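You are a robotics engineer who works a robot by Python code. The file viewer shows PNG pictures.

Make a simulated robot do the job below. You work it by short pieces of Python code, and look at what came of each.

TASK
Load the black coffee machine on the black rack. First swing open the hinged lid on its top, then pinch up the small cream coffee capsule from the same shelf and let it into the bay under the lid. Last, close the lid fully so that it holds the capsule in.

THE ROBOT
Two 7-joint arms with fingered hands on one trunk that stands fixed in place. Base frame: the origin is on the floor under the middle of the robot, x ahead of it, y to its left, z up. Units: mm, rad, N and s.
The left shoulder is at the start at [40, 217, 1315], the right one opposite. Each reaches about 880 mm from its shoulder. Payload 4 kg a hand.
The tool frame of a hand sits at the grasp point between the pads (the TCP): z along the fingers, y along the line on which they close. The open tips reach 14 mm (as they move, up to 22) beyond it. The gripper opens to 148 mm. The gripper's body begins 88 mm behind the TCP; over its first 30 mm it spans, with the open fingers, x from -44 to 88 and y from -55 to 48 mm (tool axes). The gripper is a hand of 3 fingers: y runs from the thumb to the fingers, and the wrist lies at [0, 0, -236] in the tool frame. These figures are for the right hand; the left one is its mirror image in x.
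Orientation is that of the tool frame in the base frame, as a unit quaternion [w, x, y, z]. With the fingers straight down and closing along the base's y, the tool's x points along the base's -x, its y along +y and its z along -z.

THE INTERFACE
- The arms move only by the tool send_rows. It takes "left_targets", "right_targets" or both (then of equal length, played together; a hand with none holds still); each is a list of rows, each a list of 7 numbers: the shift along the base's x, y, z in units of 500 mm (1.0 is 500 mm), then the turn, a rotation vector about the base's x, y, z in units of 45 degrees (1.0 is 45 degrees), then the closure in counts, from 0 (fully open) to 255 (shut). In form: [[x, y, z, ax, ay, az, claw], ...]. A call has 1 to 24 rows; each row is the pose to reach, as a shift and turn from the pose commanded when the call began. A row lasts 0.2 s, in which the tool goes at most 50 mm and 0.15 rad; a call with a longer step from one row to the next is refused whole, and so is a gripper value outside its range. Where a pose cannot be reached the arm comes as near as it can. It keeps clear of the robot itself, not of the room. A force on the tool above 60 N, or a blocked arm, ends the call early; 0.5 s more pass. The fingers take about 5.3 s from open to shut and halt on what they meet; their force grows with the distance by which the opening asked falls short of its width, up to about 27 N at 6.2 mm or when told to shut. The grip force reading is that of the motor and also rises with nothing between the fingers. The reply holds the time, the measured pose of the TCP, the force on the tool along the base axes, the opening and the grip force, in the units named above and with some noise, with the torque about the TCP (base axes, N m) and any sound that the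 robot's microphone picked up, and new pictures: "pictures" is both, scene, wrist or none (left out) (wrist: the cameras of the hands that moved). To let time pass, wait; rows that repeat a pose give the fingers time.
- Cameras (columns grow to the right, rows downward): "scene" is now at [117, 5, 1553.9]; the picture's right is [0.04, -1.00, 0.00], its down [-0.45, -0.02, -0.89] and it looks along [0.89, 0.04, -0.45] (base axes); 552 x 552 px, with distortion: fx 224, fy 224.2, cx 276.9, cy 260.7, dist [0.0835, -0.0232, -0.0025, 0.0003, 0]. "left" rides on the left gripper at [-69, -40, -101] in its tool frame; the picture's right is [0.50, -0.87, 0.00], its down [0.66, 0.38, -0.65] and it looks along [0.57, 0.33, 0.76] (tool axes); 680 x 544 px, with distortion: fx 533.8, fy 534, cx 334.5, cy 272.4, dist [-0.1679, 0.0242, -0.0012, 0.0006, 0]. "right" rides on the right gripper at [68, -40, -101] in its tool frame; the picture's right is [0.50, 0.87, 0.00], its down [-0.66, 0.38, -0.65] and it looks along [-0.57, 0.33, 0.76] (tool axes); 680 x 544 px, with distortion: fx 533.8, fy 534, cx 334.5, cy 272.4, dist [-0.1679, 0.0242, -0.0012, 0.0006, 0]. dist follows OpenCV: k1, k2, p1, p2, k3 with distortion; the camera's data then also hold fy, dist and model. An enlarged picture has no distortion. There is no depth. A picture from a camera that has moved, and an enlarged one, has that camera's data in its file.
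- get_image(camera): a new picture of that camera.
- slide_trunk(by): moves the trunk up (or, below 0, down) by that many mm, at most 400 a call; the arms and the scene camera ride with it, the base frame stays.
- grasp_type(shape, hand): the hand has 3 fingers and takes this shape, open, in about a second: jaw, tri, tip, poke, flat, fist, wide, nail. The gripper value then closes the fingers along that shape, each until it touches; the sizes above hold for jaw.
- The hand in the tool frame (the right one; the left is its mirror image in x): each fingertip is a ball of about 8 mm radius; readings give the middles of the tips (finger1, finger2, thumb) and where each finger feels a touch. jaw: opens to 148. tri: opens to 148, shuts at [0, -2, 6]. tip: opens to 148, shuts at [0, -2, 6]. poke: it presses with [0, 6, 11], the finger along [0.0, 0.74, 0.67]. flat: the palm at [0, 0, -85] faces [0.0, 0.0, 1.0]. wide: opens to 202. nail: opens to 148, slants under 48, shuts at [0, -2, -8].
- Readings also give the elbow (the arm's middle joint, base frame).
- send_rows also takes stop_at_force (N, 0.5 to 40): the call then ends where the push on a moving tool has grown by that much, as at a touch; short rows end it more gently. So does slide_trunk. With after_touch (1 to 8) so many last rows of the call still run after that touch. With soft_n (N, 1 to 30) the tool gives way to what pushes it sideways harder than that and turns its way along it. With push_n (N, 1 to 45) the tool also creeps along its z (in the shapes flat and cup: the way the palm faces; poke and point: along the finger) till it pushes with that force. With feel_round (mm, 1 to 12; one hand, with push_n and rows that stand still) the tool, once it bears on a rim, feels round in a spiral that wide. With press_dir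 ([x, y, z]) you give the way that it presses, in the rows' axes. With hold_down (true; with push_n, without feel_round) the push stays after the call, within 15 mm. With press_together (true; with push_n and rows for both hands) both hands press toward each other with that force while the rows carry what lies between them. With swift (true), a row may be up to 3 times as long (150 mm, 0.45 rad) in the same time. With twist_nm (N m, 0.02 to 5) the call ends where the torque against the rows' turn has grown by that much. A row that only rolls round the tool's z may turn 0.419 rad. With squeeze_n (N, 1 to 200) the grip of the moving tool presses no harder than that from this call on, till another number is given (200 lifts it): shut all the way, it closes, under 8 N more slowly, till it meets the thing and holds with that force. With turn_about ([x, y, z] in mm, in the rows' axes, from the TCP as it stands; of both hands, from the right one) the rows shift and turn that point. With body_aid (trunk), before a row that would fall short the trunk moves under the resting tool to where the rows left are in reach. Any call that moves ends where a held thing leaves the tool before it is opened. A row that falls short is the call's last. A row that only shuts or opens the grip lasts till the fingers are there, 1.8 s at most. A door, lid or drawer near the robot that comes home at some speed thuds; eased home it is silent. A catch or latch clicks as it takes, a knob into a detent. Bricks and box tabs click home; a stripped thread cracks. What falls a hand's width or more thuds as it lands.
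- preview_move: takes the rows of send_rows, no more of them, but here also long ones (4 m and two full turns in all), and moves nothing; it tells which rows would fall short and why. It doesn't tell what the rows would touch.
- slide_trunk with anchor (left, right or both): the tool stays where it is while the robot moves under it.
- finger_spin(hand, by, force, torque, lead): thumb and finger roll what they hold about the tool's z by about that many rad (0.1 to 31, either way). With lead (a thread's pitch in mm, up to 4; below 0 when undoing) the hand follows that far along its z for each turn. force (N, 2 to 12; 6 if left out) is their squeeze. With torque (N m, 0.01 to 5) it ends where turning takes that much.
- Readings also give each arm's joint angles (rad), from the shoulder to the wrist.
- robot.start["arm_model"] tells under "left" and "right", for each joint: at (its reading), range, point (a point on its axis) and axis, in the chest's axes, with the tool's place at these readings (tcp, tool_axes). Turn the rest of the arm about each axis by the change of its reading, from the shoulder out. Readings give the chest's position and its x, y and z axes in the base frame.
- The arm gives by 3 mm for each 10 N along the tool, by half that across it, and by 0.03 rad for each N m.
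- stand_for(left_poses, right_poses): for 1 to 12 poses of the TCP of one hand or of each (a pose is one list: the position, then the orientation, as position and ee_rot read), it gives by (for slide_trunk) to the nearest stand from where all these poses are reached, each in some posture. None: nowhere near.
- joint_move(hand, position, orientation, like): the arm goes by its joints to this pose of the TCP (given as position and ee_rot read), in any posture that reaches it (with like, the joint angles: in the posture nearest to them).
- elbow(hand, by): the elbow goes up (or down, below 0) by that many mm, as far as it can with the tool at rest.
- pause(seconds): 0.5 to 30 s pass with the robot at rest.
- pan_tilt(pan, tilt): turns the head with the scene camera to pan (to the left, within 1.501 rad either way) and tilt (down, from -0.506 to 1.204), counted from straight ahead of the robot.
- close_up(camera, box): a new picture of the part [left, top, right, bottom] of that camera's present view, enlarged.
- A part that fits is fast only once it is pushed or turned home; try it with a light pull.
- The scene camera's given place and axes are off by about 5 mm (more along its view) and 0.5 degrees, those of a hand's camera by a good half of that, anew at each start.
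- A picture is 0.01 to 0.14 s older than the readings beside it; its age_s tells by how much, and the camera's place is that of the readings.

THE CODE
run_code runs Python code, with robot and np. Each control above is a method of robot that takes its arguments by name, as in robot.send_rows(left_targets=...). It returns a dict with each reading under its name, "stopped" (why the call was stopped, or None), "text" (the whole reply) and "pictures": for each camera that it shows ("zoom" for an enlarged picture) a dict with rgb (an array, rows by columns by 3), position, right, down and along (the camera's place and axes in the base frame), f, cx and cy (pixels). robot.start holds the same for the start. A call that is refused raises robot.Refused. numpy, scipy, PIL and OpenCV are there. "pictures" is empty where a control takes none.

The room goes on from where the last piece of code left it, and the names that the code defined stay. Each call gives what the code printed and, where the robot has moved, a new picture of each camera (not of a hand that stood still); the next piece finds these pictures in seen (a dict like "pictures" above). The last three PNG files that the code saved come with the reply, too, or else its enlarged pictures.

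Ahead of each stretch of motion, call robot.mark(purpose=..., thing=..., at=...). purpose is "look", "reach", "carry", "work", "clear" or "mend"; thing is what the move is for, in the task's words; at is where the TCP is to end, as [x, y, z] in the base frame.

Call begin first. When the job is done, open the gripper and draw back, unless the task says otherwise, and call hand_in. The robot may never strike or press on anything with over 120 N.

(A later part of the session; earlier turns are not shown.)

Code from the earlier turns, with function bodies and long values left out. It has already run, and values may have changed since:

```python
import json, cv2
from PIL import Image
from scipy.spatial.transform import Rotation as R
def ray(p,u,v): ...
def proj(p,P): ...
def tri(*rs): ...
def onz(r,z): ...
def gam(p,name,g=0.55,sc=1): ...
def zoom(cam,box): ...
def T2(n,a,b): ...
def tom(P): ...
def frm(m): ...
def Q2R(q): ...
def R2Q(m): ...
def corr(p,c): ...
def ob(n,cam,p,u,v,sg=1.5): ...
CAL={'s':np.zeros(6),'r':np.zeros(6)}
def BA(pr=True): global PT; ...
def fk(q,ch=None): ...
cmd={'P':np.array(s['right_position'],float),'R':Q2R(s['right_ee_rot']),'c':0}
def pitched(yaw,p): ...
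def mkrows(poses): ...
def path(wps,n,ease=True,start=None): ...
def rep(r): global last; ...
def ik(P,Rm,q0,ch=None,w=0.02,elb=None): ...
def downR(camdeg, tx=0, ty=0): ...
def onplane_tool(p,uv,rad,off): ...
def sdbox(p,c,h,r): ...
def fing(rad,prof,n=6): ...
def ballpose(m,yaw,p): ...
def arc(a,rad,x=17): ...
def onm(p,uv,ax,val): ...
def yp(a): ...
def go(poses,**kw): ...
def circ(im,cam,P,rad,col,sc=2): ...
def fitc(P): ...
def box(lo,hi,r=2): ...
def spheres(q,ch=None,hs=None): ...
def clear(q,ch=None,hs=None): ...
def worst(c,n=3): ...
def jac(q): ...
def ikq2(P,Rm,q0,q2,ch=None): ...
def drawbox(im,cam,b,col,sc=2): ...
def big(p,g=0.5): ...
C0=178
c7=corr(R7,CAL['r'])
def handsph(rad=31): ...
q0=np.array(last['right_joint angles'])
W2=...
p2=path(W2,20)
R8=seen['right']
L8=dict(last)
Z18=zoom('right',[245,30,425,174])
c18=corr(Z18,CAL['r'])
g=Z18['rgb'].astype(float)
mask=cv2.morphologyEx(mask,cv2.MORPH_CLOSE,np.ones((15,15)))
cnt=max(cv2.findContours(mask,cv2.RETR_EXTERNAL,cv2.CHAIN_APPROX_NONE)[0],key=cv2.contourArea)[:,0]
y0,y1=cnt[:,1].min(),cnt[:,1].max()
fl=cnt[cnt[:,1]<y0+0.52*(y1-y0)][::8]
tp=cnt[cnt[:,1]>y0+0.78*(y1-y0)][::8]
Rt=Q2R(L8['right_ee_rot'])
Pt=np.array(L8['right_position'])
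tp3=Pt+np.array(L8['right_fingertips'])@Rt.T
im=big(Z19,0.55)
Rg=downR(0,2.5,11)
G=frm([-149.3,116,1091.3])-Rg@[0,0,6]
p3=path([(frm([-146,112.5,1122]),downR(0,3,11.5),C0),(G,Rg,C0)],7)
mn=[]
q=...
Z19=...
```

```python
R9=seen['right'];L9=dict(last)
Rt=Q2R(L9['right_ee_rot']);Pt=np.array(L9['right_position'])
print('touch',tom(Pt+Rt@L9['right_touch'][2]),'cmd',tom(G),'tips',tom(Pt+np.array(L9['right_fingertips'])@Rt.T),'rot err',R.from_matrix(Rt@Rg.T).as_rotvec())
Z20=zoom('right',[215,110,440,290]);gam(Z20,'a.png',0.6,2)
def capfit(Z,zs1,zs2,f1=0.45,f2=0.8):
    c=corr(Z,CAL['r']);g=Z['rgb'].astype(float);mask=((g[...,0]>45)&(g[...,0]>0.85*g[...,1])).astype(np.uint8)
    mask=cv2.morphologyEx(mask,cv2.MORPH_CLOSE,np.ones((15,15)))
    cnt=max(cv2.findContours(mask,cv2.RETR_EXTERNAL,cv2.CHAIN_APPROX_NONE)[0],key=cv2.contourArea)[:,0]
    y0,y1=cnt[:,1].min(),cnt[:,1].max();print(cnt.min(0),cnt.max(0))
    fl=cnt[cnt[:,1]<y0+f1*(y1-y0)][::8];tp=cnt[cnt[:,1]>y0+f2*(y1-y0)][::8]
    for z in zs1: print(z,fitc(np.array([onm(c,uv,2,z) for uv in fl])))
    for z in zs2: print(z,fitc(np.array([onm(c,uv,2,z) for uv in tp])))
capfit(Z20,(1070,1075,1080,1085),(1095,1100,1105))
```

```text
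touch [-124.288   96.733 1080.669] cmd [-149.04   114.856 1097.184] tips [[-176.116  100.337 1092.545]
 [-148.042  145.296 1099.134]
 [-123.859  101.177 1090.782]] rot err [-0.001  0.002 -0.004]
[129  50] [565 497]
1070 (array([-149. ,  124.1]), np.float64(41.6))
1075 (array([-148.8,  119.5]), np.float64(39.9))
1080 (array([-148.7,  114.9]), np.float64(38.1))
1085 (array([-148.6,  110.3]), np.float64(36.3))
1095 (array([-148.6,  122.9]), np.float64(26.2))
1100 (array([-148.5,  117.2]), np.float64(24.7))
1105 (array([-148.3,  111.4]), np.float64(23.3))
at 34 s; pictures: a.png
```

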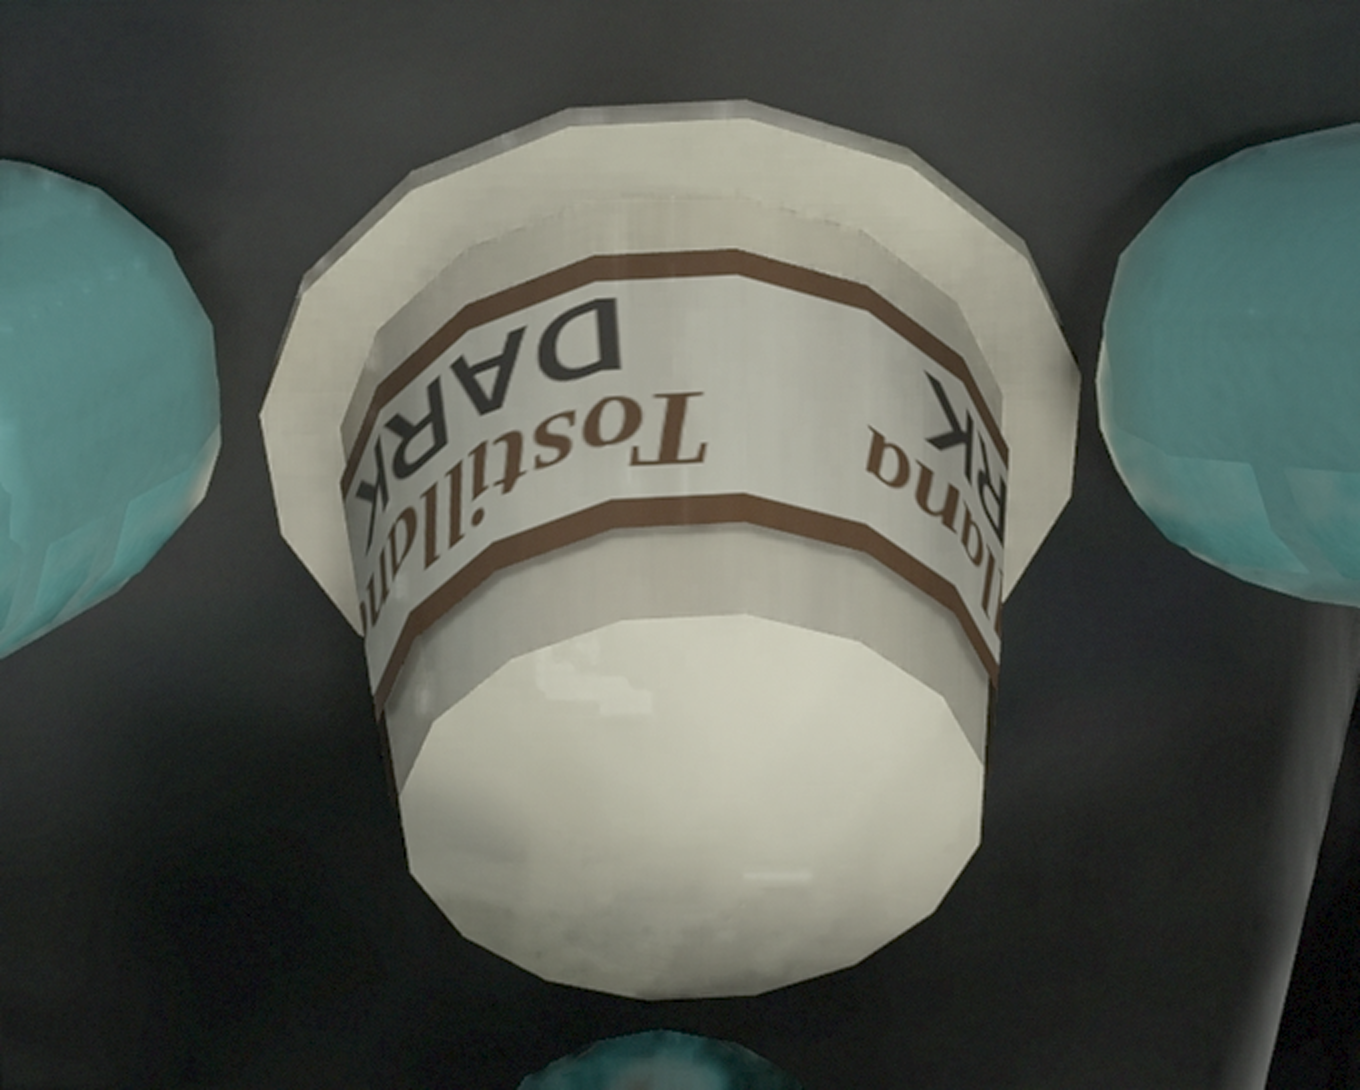

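```python
G2=frm([-150.3,114,1100.6])
robot.mark(purpose='reach',thing='cream coffee capsule',at=G2.tolist())
r=go([(G2,Rg,C0),(G2,Rg,255),(G2,Rg,255)],squeeze_n=5)
Z21=zoom('right',[215,110,440,290]);gam(Z21,'a.png',0.6,1)
capfit(Z21,(1080,),(1102,),0.3)
Z19=zoom('scene',[140,320,232,412]);gam(Z19,'b.png')
```

```text
stopped None | pos [451.2, 224.5, 1101.6] m [-150.7  114.1 1101.6] | F [0.0, 0.3, 1.4] T [-0.03, 0.0, 0.03] | w 23.0 3.2
 tips [[18.1, 11.0, 5.7], [-15.9, 9.2, 5.5], [0.6, -19.7, 5.4]] q [1.981, -0.347, -2.063, 1.278, -1.349, 1.115, 2.433] elbow [352.3, -66.8, 1435.1] [ -18. -163. 1435.] chest [3.0, 2.3, 1313.9]
  {'left_mean force': [-0.19, 0.42, -0.26], 'right_mean force': [0.21, -0.19, 1.08], 'right_touch': [[14.2, 6.7, 8.1], [-8.9, 7.3, 6.4], [0.5, -14.1, 7.8]], "right joints allow a turn about the tool's z of": [0.524, -5.411]}
[157  62] [507 500]
1080 (array([-149.7,  110.2]), np.float64(27.0))
1102 (array([-149.6,  116.2]), np.float64(24.2))
at 36 s; pictures: scene, right, a.png, b.png
```

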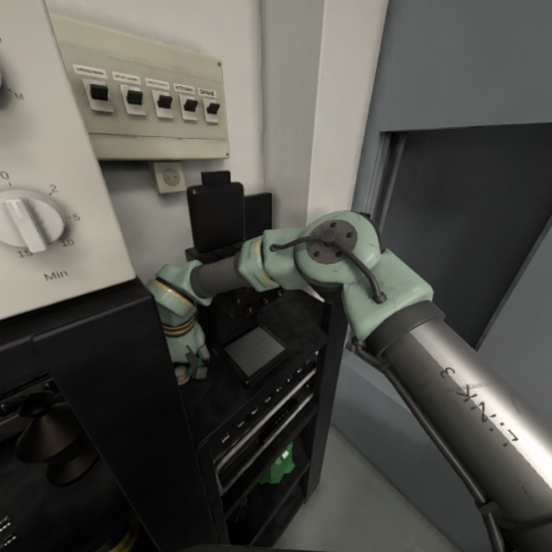

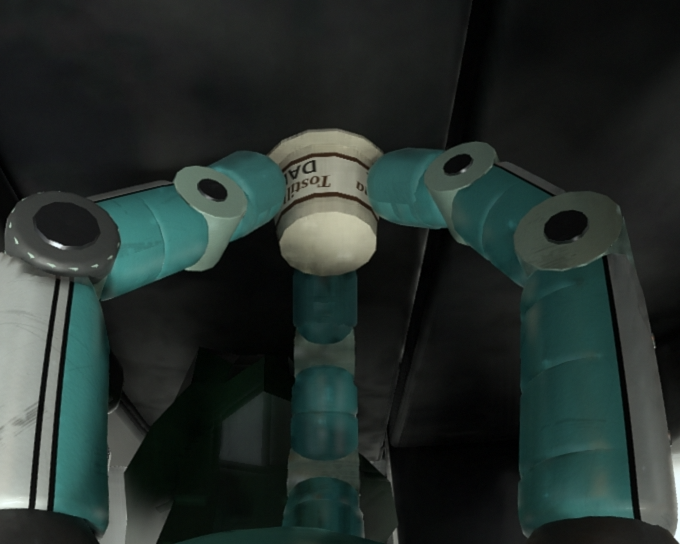

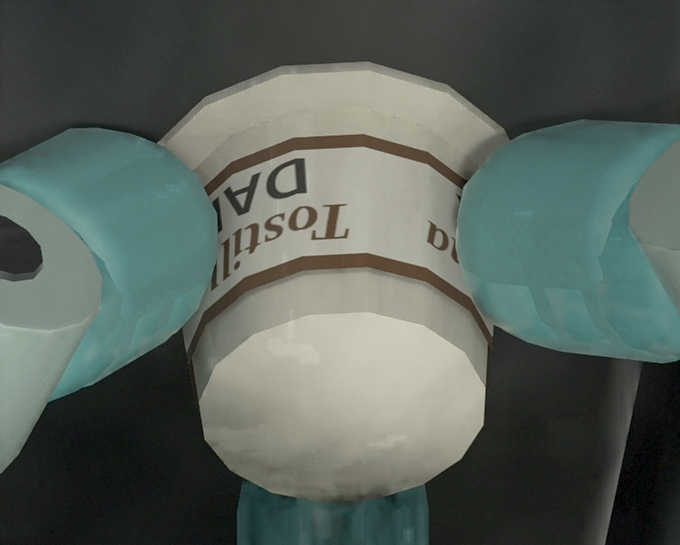

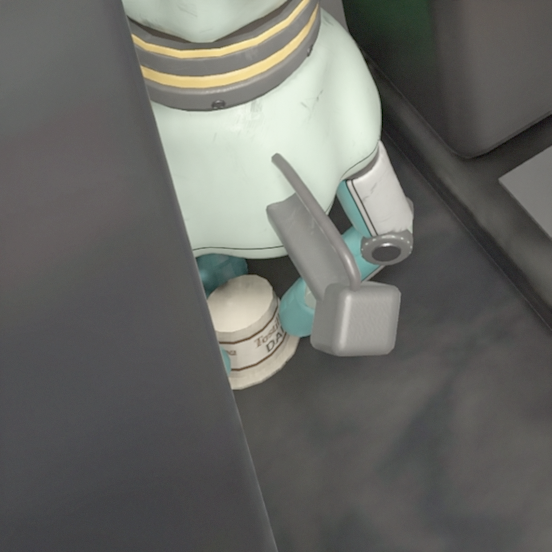

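```python
L10=dict(last)
robot.mark(purpose='carry',thing='cream coffee capsule',at=frm([3,53,1357]).tolist())
r=go(path([(frm([-147,112.5,1122]),downR(0,3,11.5),255),(frm([-141,107,1150]),downR(0,3.5,12),255)],7))
Z22=zoom('right',[215,110,440,290]);gam(Z22,'a.png',0.6,1)
```

```text
stopped None | pos [453.7, 211.3, 1150.3] m [-139.7  106.4 1150.3] | F [0.1, 0.4, 1.0] T [-0.03, -0.03, 0.01] | w 23.0 3.7
 tips [[18.1, 11.0, 5.7], [-15.9, 9.2, 5.5], [0.6, -19.7, 5.4]] q [2.061, -0.279, -2.005, 1.314, -1.314, 1.166, 2.384] elbow [348.8, -89.6, 1465.5] [  -5. -182. 1466.] chest [3.0, 2.2, 1313.9]
  {'right_touch': [[13.7, 7.2, 8.0], [-10.4, 6.9, 6.0], [1.0, -14.1, 8.2]], "right joints allow a turn about the tool's z of": [0.698, -5.411]}
at 38 s; pictures: scene, right, a.png
```

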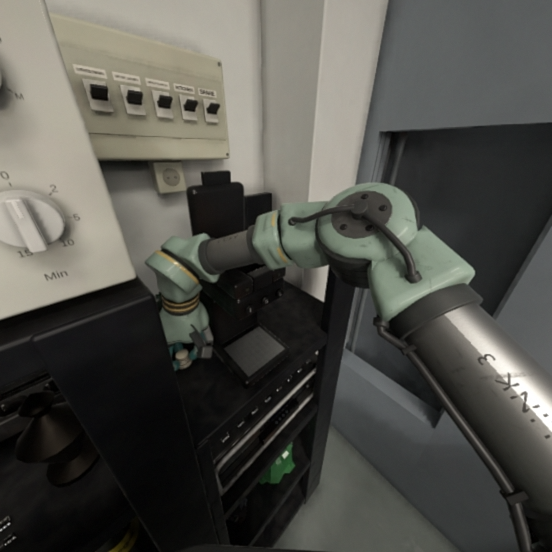

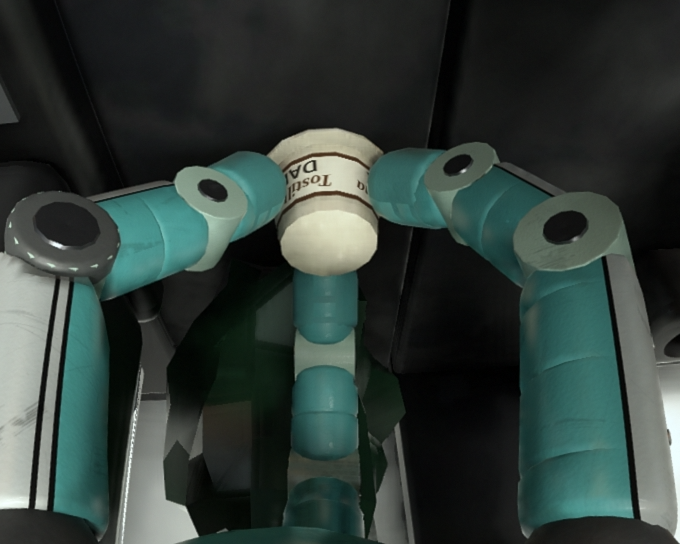

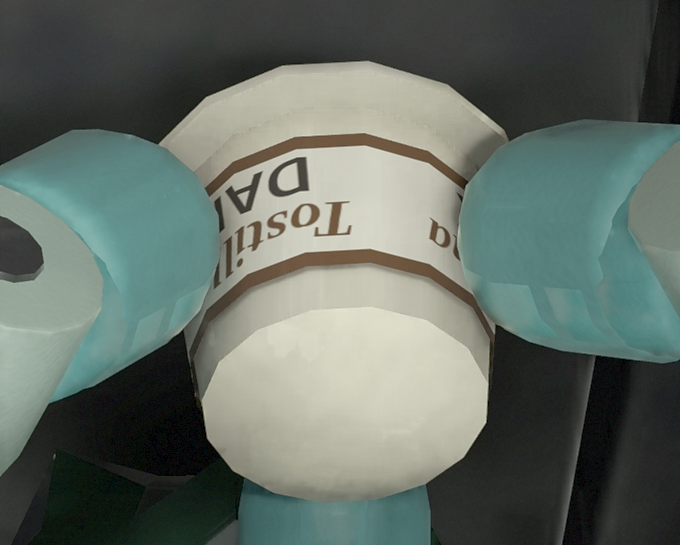

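```python
Wup=[(P,Rm,255) for P,Rm,c in W2[-2::-1]]+[(frm([-103,48,1385]),downR(0,4,14),255),(frm([-50,48,1400]),downR(0,3,12),255),(frm([3,52,1378]),downR(0,2,10.5),255)]
p4=path(Wup,24)
q=np.array(last['right_joint angles']);mn=[];h20=handsph(21)
for P,Rm,c in p4:
    q,e=ik(P,Rm,q);w=worst(clear(q,hs=h20),2);mn.append(w[0][1]);print(tom(P).round(),w)
pv=robot.preview_move(right_targets=mkrows(p4))['text'];print(pv)
if min(mn)>=7 and pv.startswith('every'):
    r=go(p4)
    Z23=zoom('scene',[195,205,300,310]);gam(Z23,'a.png',0.55,2)
    gam(robot.get_image(camera='right')['pictures']['right'],'b.png',0.5,2)
```

```text
[-141.  105. 1157.] [('ltop', 16), ('head', 20)]
[-140.  103. 1166.] [('ltop', 17), ('head', 19)]
[-140.  101. 1177.] [('head', 18), ('ltop', 19)]
[-139.   98. 1189.] [('head', 17), ('ltop', 20)]
[-138.   95. 1203.] [('head', 16), ('ltop', 24)]
[-137.   91. 1218.] [('head', 15), ('micro', 29)]
[-136.   87. 1234.] [('head', 13), ('ltop', 25)]
[-134.   82. 1251.] [('head', 11), ('ltop', 15)]
[-133.   77. 1268.] [('ltop', 10), ('head', 16)]
[-133.   72. 1287.] [('ltop', 11), ('head', 15)]
[-131.   66. 1305.] [('head', 13), ('ltop', 13)]
[-126.   61. 1323.] [('ltop', 12), ('head', 15)]
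[-120.   56. 1341.] [('ltop', 16), ('head', 22)]
[-115.   52. 1360.] [('ltop', 21), ('lpost', 29)]
[-108.   49. 1377.] [('ltop', 26), ('micro', 31)]
[ -97.   47. 1390.] [('ltop', 38), ('head', 40)]
[ -81.   47. 1398.] [('lid', 34), ('head', 42)]
[ -63.   47. 1401.] [('lid', 26), ('head', 44)]
[ -47.   48. 1400.] [('lid', 23), ('tab', 44)]
[ -33.   49. 1396.] [('lid', 22), ('head', 40)]
[ -21.   50. 1391.] [('lid', 21), ('head', 35)]
[ -11.   51. 1386.] [('lid', 20), ('head', 31)]
[  -3.   51. 1382.] [('lid', 19), ('head', 26)]
[   3.   52. 1378.] [('lid', 18), ('head', 23)]
every row is in reach
right fingertips at the last pose, as now bent (base frame): [[498.0, 80.0, 1371.0], [531.0, 86.0, 1375.0], [524.0, 56.0, 1370.0]]
stopped None | pos [517.5, 73.3, 1376.9] m [   2.3   52.2 1376.9] | F [-0.2, -0.5, 0.0] T [0.02, -0.05, -0.01] | w 23.8 3.6
 tips [[17.2, 12.3, 5.7], [-16.8, 9.9, 5.0], [0.6, -19.7, 5.4]] q [2.339, -0.045, -1.981, 1.005, -1.264, 1.798, 1.672] elbow [309.2, -173.0, 1558.8] [  25. -270. 1559.] chest [3.4, 0.7, 1314.4]
  {'right_touch': [[12.6, 7.1, 7.3], [-10.9, 7.2, 5.7], [0.9, -12.4, 8.7]], "right joints allow a turn about the tool's z of": [1.396, -4.538]}
at 43 s; pictures: scene, right, a.png, b.png
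```

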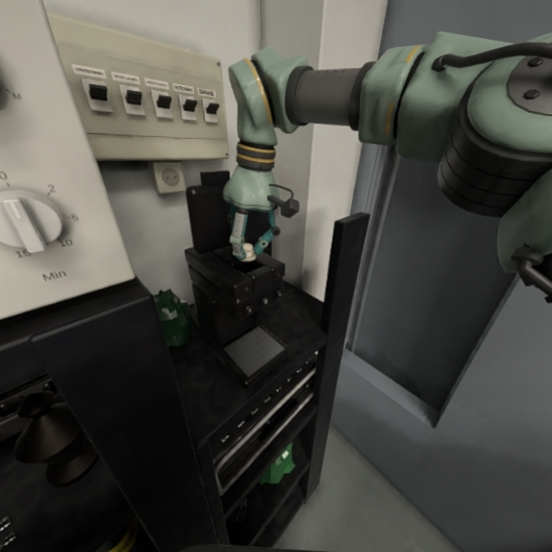

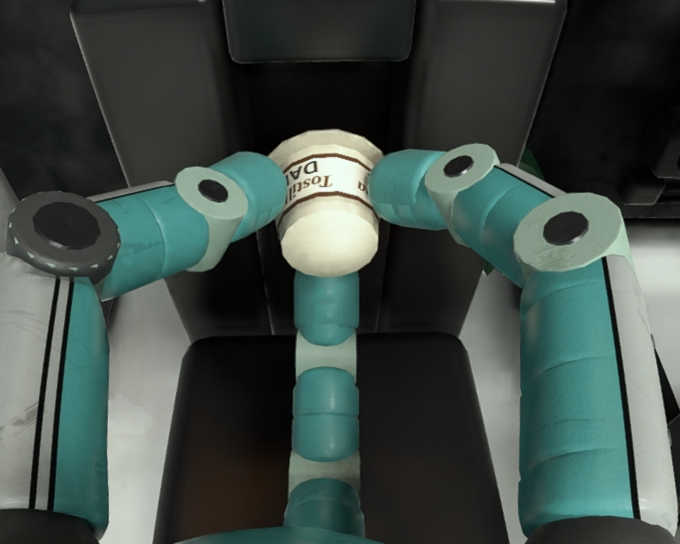

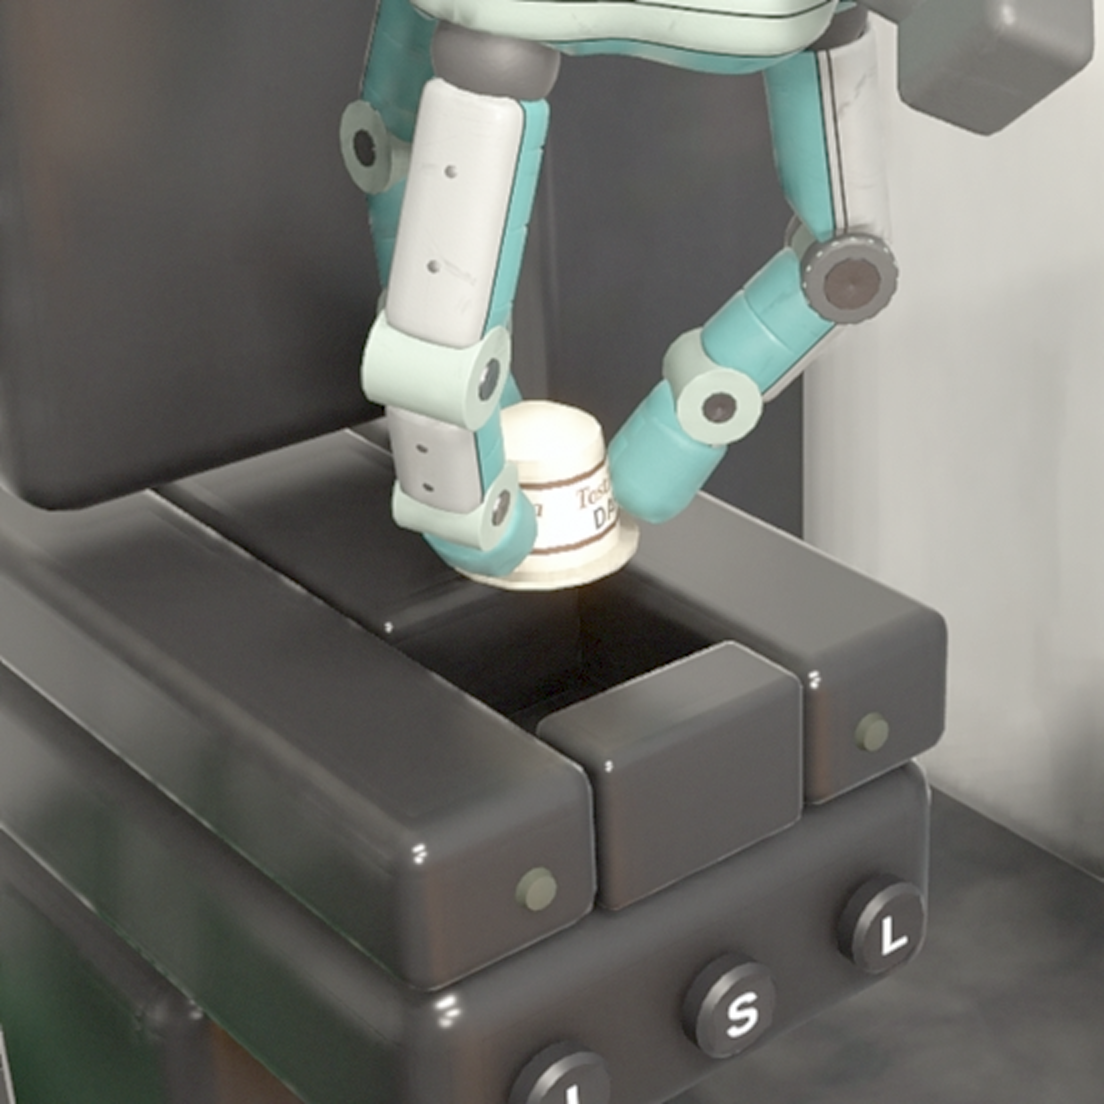

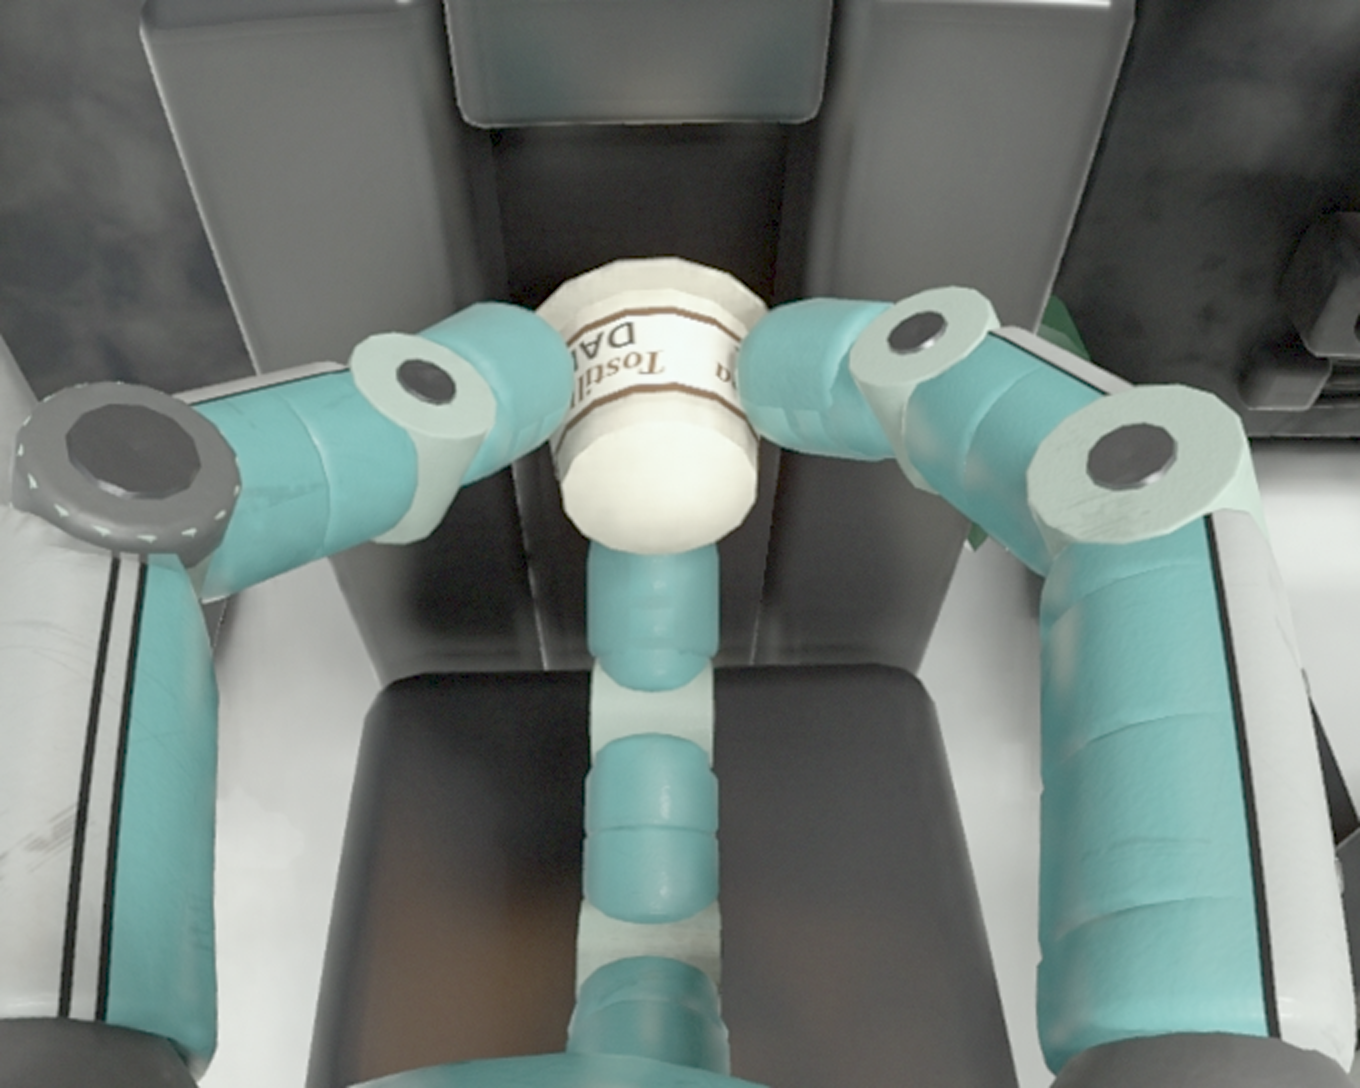

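```python
R11=seen['right'];L11=dict(last);c11=corr(R11,CAL['r']);c23=corr(Z23,CAL['s'])
for z in (1335,1337):
    print('bay r',[onm(c11,np.array(uv)/2,2,z).round(1) for uv in [(457,105),(822,100),(640,124),(545,668),(752,664)]])
    print('bay s',[onm(c23,np.array(uv)/2,2,z).round(1) for uv in [(537,722),(730,641),(380,622)]])
print(tom(tri(ray(c11,818/2,119/2),ray(c23,539/2,723/2))[0]),tom(tri(ray(c11,463/2,124/2),ray(c23,729/2,642/2))[0]))
zb=L11['right_position'][2]-21
print('flange s',fitc(np.array([onm(c23,np.array(uv)/2,2,zb) for uv in [(458,571),(485,584),(517,590),(553,589),(588,582),(616,570),(634,553),(639,535)]])))
print('flange r',fitc(np.array([onm(c11,np.array(uv)/2,2,zb) for uv in [(540,308),(551,294),(580,271),(622,258),(668,257),(712,269),(746,291),(767,310)]])))
print('top s',fitc(np.array([onm(c23,np.array(uv)/2,2,zb+22) for uv in [(503,408),(530,401),(555,401),(580,408),(598,420),(601,433),(585,450),(550,461),(515,459)]])))
print('top r',fitc(np.array([onm(c11,np.array(uv)/2,2,zb+22) for uv in [(562,490),(575,523),(610,547),(660,554),(710,545),(745,520),(757,485)]])))
```

```text
bay r [array([  30. ,   26.5, 1335. ]), array([ -18.6,   27.1, 1335. ]), array([   5.8,   30.3, 1335. ]), array([  31.2,  166. , 1335. ]), array([ -16.8,  166.9, 1335. ])]
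bay s [array([ -17.2,   30.5, 1335. ]), array([  29.2,   30.3, 1335. ]), array([ -16.7,   82.8, 1335. ])]
bay r [array([  29.6,   25.4, 1337. ]), array([ -18.2,   26. , 1337. ]), array([   5.8,   29.2, 1337. ]), array([  30.8,  162.8, 1337. ]), array([ -16.5,  163.7, 1337. ])]
bay s [array([ -19.2,   27.6, 1337. ]), array([  26.8,   27.5, 1337. ]), array([ -18.6,   79.5, 1337. ])]
[ -17.975   29.164 1335.84 ] [  29.333   30.052 1334.619]
flange s (array([ 2.7, 53.9]), np.float64(36.7))
flange r (array([ 5.2, 54.2]), np.float64(34.5))
top s (array([ 4.6, 57.8]), np.float64(27.6))
top r (array([ 4.5, 57.2]), np.float64(24.6))
at 43 s; pictures: none, as the robot has not moved
```

```python
Rb=cmd['R'];D=frm([4,52,1356.3])
robot.mark(purpose='carry',thing='cream coffee capsule',at=D.tolist())
r=go([(frm([4,52,z]),Rb,255) for z in (1373,1368,1364,1361,1359,1357.5,1356.3)],stop_at_force=3)
Z24=zoom('scene',[195,205,300,310]);gam(Z24,'a.png',0.55,2)
```

```text
stopped None | pos [518.8, 71.4, 1357.2] m [   4.6   51.7 1357.2] | F [0.0, -0.9, -0.7] T [0.0, -0.03, -0.04] | w 23.8 3.6
 tips [[17.2, 12.3, 5.7], [-16.8, 9.9, 5.0], [0.6, -19.7, 5.4]] q [2.314, -0.023, -1.976, 1.075, -1.267, 1.73, 1.735] elbow [314.5, -176.6, 1551.7] [  32. -268. 1552.] chest [3.2, 0.8, 1314.4]
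  {'right_touch': [[12.5, 7.9, 8.0], [-10.4, 7.4, 5.9], [0.6, -13.3, 7.8]], "right joints allow a turn about the tool's z of": [1.396, -4.712]}
at 45 s; pictures: scene, right, a.png
```

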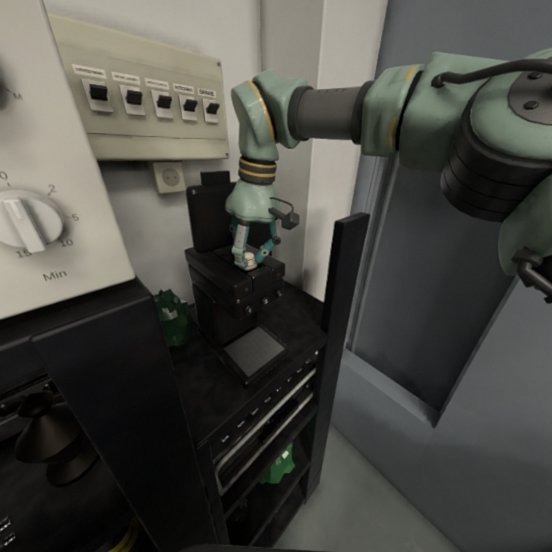

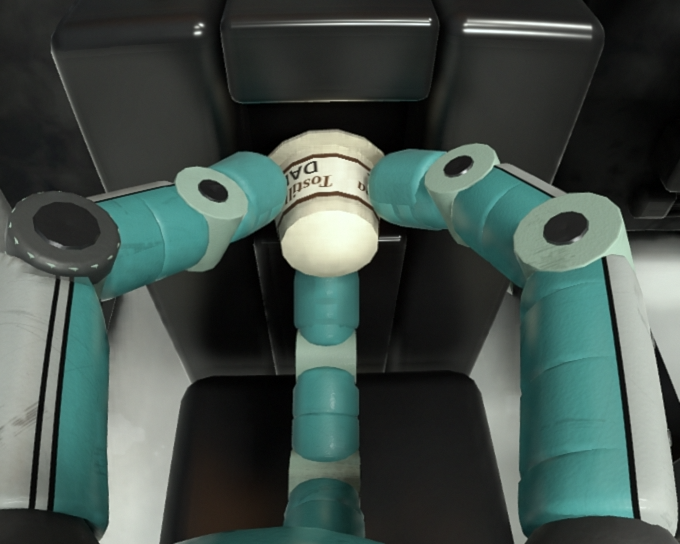

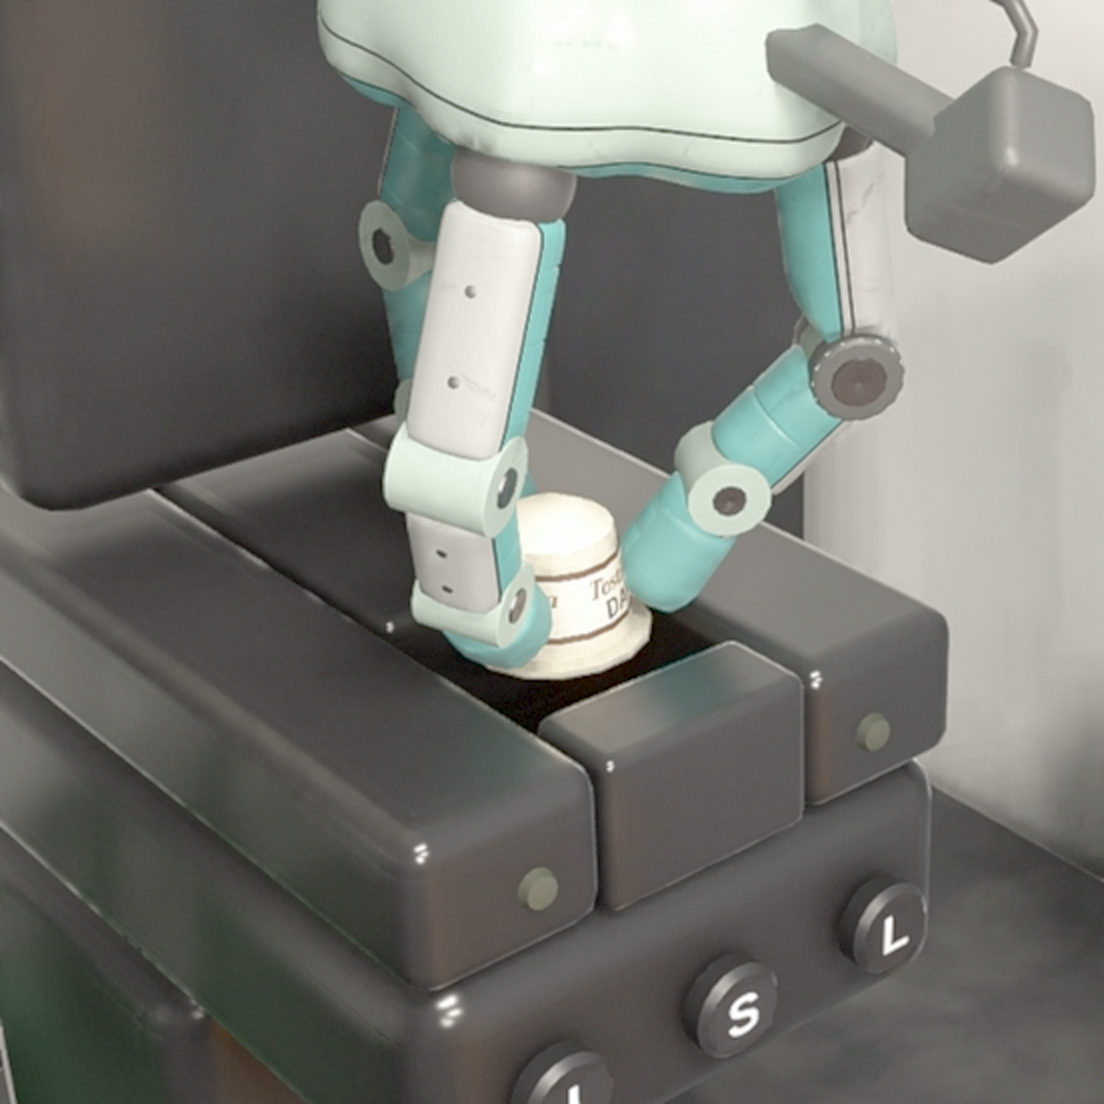

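```python
D=frm([4,52,1354.3])
robot.mark(purpose='carry',thing='cream coffee capsule',at=D.tolist())
r=go([(D,Rb,255),(D,Rb,255),(D,Rb,197)])
Z25=zoom('scene',[195,205,300,310]);gam(Z25,'a.png',0.55,2)
gam(robot.get_image(camera='right')['pictures']['right'],'b.png',0.5,2)
```

```text
stopped None | pos [519.3, 71.1, 1356.0] m [   5.2   51.8 1356. ] | F [-0.2, 1.2, 1.8] T [-0.04, -0.03, -0.02] | w 32.9 0.0
 tips [[20.8, 14.6, 6.5], [-20.4, 12.3, 6.1], [0.3, -24.0, 5.5]] q [2.314, -0.021, -1.974, 1.084, -1.267, 1.723, 1.742] elbow [316.9, -181.0, 1551.1] [  36. -270. 1551.] chest [3.0, 0.9, 1314.4]
  {'left_mean force': [0.22, -0.07, 0.0], 'right_mean force': [-0.35, 0.42, 0.45], 'right_touch': [None, None, [0.3, -25.1, 14.3]], "right joints allow a turn about the tool's z of": [1.396, -4.712]}
at 46 s; pictures: scene, right, a.png, b.png
```

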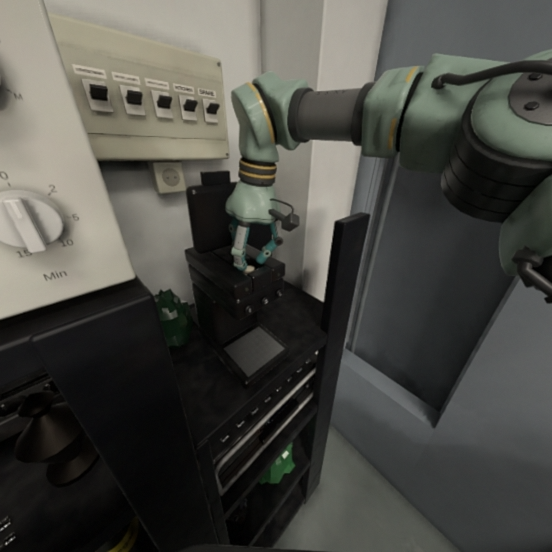

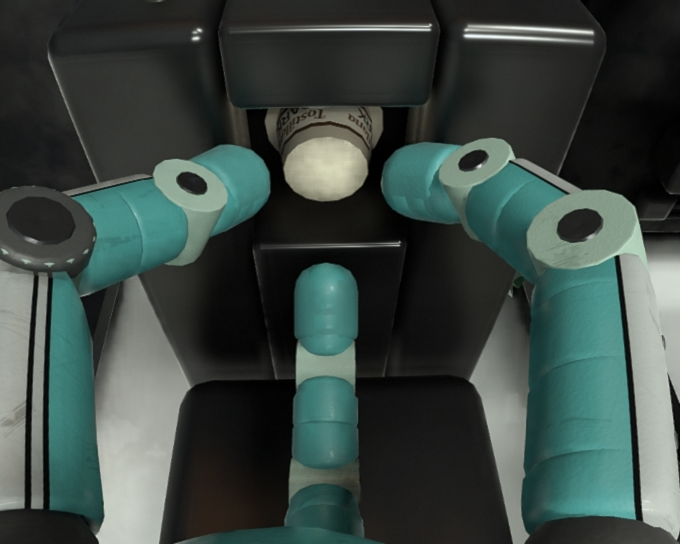

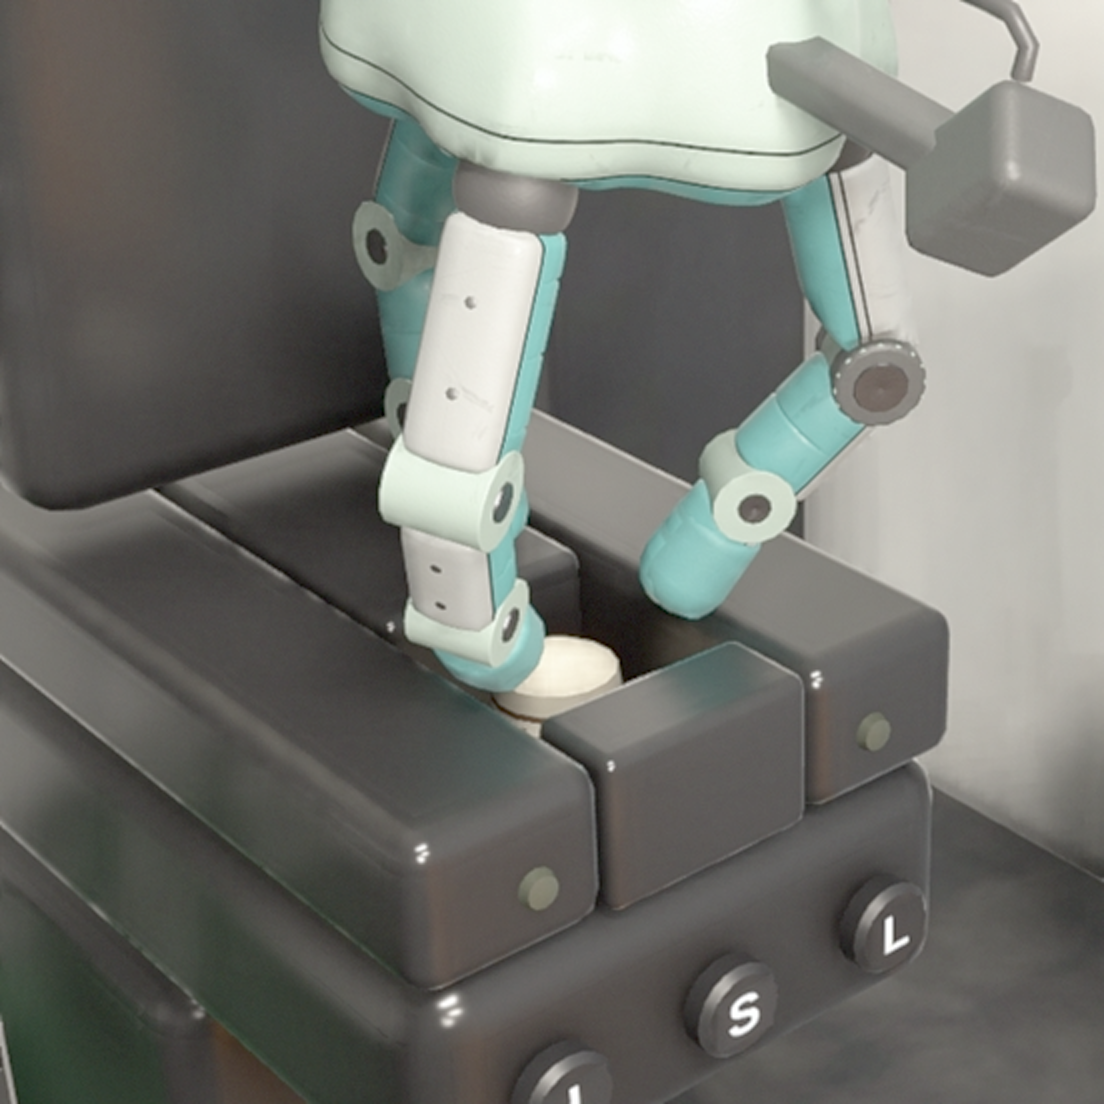

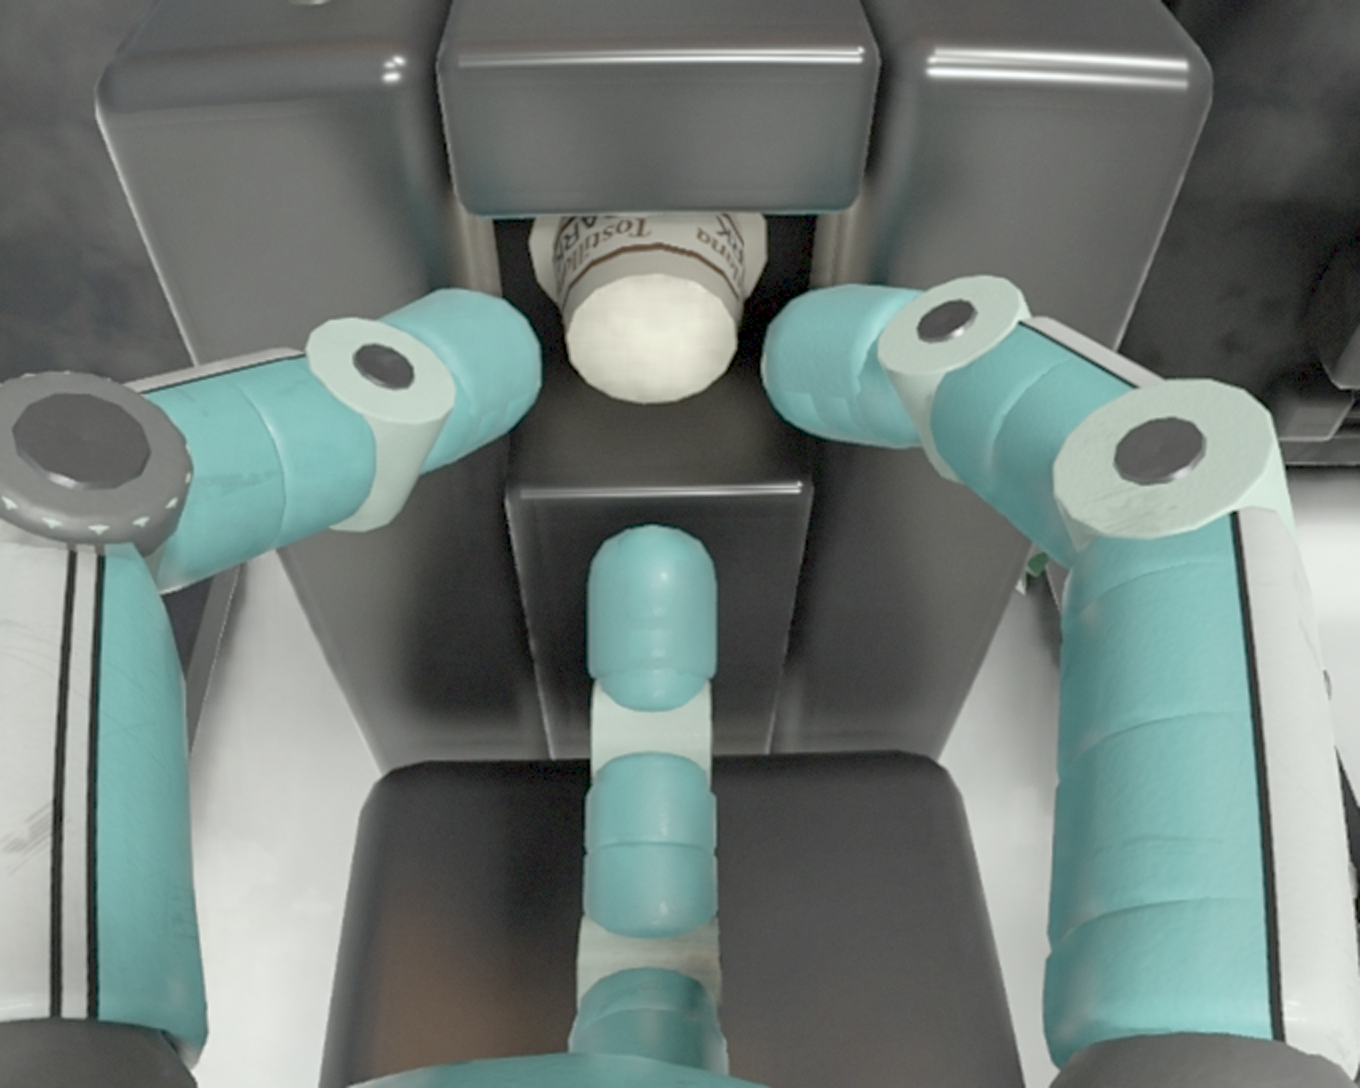

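```python
c3p=fitc(np.array([[-19.5,1361],[19.5,1451.3],[143,1508]]));print('hinge fit',c3p)
RAD=48;C1=117
F2T=np.array([-.866*RAD,.5*RAD,6])
def f2pose(m,lean,tx=2):
    Rm=downR(0,tx,lean);return (frm(m)-Rm@F2T,Rm,C1)
Wh=[(frm([4,47,1390]),downR(0,2,14),C1),f2pose([4,88,1480],27),f2pose([4,115,1529],35),f2pose([4,153,1529],38),f2pose([4,165,1499],38)]
p5=path(Wh,18);p5=[(P,Rm,197 if i==0 else C1) for i,(P,Rm,c) in enumerate(p5)]
q=np.array(last['right_joint angles']);mn=[]
for i,(P,Rm,c) in enumerate(p5):
    q,e=ik(P,Rm,q);w=worst(clear(q,hs=handsph(min(48,24+2.8*i))),2);mn.append(w[0][1]);print(tom(P).round(),q.round(2),round(e,1),w)
pv=robot.preview_move(right_targets=mkrows(p5+[f2pose([4,80,1485],38),f2pose([4,20,1440],36),f2pose([4,-9,1370],32)]))['text'];print(pv)
if min(mn[2:])>=6 and pv.startswith('every'):
    robot.mark(purpose='reach',thing='tab of the hinged lid',at=p5[-1][0].tolist())
    r=go(p5,squeeze_n=200)
    Z26=zoom('scene',[170,125,300,255]);gam(Z26,'a.png',0.55,2)
```

```text
hinge fit (array([ 143.4, 1344.2]), np.float64(327.6))
[   4.   51. 1361.] [ 2.31 -0.02 -1.97  1.07 -1.27  1.72  1.74] 0.0 [('head', 5), ('lid', 18)]
[   4.   50. 1370.] [ 2.33 -0.01 -1.97  1.07 -1.26  1.73  1.74] 0.0 [('head', 13), ('lid', 19)]
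[   4.   49. 1380.] [ 2.34 -0.   -1.96  1.07 -1.26  1.73  1.73] 0.0 [('lid', 20), ('head', 23)]
[   4.   47. 1393.] [ 2.36  0.01 -1.95  1.07 -1.26  1.72  1.74] 0.0 [('lid', 22), ('head', 35)]
[   4.   44. 1406.] [ 2.38  0.04 -1.93  1.1  -1.26  1.69  1.76] 0.0 [('lid', 26), ('tab', 38)]
[   4.   42. 1421.] [ 2.4   0.06 -1.91  1.13 -1.25  1.66  1.79] 0.0 [('lid', 31), ('tab', 39)]
[   4.   40. 1437.] [ 2.42  0.09 -1.89  1.15 -1.25  1.63  1.81] 0.0 [('lid', 33), ('tab', 42)]
[   3.   41. 1453.] [ 2.43  0.11 -1.87  1.15 -1.25  1.6   1.83] 0.0 [('lid', 31), ('tab', 40)]
[   3.   44. 1470.] [ 2.45  0.12 -1.85  1.14 -1.25  1.58  1.84] 0.0 [('lid', 27), ('tab', 34)]
[   3.   51. 1486.] [ 2.45  0.11 -1.84  1.1  -1.25  1.56  1.84] 0.0 [('tab', 27), ('lid', 27)]
[   3.   61. 1499.] [ 2.45  0.09 -1.83  1.06 -1.25  1.55  1.83] 0.0 [('tab', 20), ('lid', 31)]
[   3.   76. 1508.] [ 2.44  0.07 -1.82  1.   -1.25  1.53  1.82] 0.0 [('tab', 15), ('lid', 35)]
[   3.   92. 1510.] [ 2.42  0.03 -1.82  0.93 -1.25  1.53  1.8 ] 0.0 [('tab', 14), ('lid', 36)]
[   3.  106. 1507.] [ 2.4  -0.   -1.81  0.89 -1.26  1.5   1.8 ] 0.0 [('tab', 12), ('lid', 24)]
[   3.  115. 1500.] [ 2.38 -0.01 -1.81  0.89 -1.26  1.47  1.81] 0.0 [('tab', 8), ('lid', 14)]
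[   3.  120. 1490.] [ 2.37 -0.01 -1.81  0.91 -1.26  1.44  1.83] 0.0 [('tab', 6), ('lid', 9)]
[   3.  122. 1481.] [ 2.36 -0.   -1.81  0.94 -1.27  1.41  1.86] 0.0 [('tab', 5), ('lid', 7)]
[   3.  123. 1474.] [ 2.35  0.01 -1.81  0.97 -1.27  1.39  1.88] 0.0 [('lid', 2), ('tab', 5)]
every row is in reach
right fingertips at the last pose, as now bent (base frame): [[424.0, 9.0, 1339.0], [461.0, 14.0, 1357.0], [454.0, -22.0, 1338.0]]
at 46 s; pictures: scene
```

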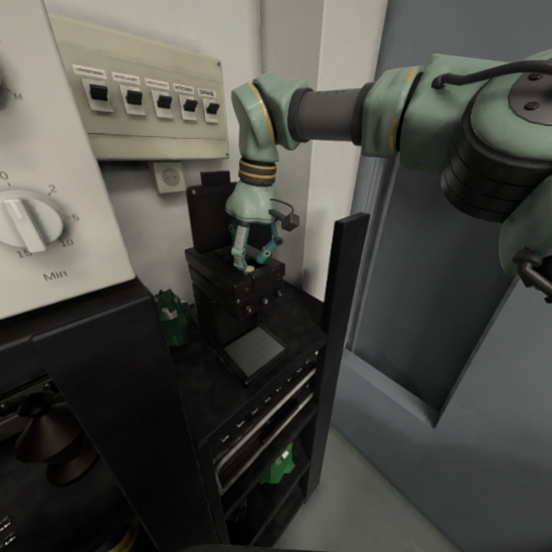

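```python
Wh[-1]=f2pose([4,165,1501],38);Wh[-2]=f2pose([4,155,1529],38)
p5=path(Wh,16);p5=[(P,Rm,197 if i==0 else C1) for i,(P,Rm,c) in enumerate(p5)]
robot.mark(purpose='reach',thing='tab of the hinged lid',at=p5[-1][0].tolist())
r=go(p5,squeeze_n=200)
Rt=Q2R(r['right_ee_rot']);Pt=np.array(r['right_position']);print(tom(Pt+np.array(r['right_fingertips'])@Rt.T))
Z26=zoom('scene',[150,125,310,285]);gam(Z26,'a.png',0.55,2)
```

```text
stopped None | pos [566.5, 122.3, 1476.4] m [   3.2  121.5 1476.4] | F [0.1, -0.4, 1.2] T [0.0, -0.01, -0.03] | w 79.4 0.1
 tips [[40.4, 24.1, 5.9], [-41.5, 24.3, 6.3], [0.2, -48.3, 6.1]] q [2.36, 0.012, -1.805, 0.976, -1.281, 1.4, 1.894] elbow [305.0, -193.1, 1569.6] [  36. -287. 1570.] chest [3.2, 0.7, 1314.4]
  {"right joints allow a turn about the tool's z of": [1.222, -4.887]}
[[ -38.592  106.963 1459.285]
 [   3.842  163.27  1500.959]
 [  44.105  106.014 1455.021]]
at 50 s; pictures: scene, right, a.png
```

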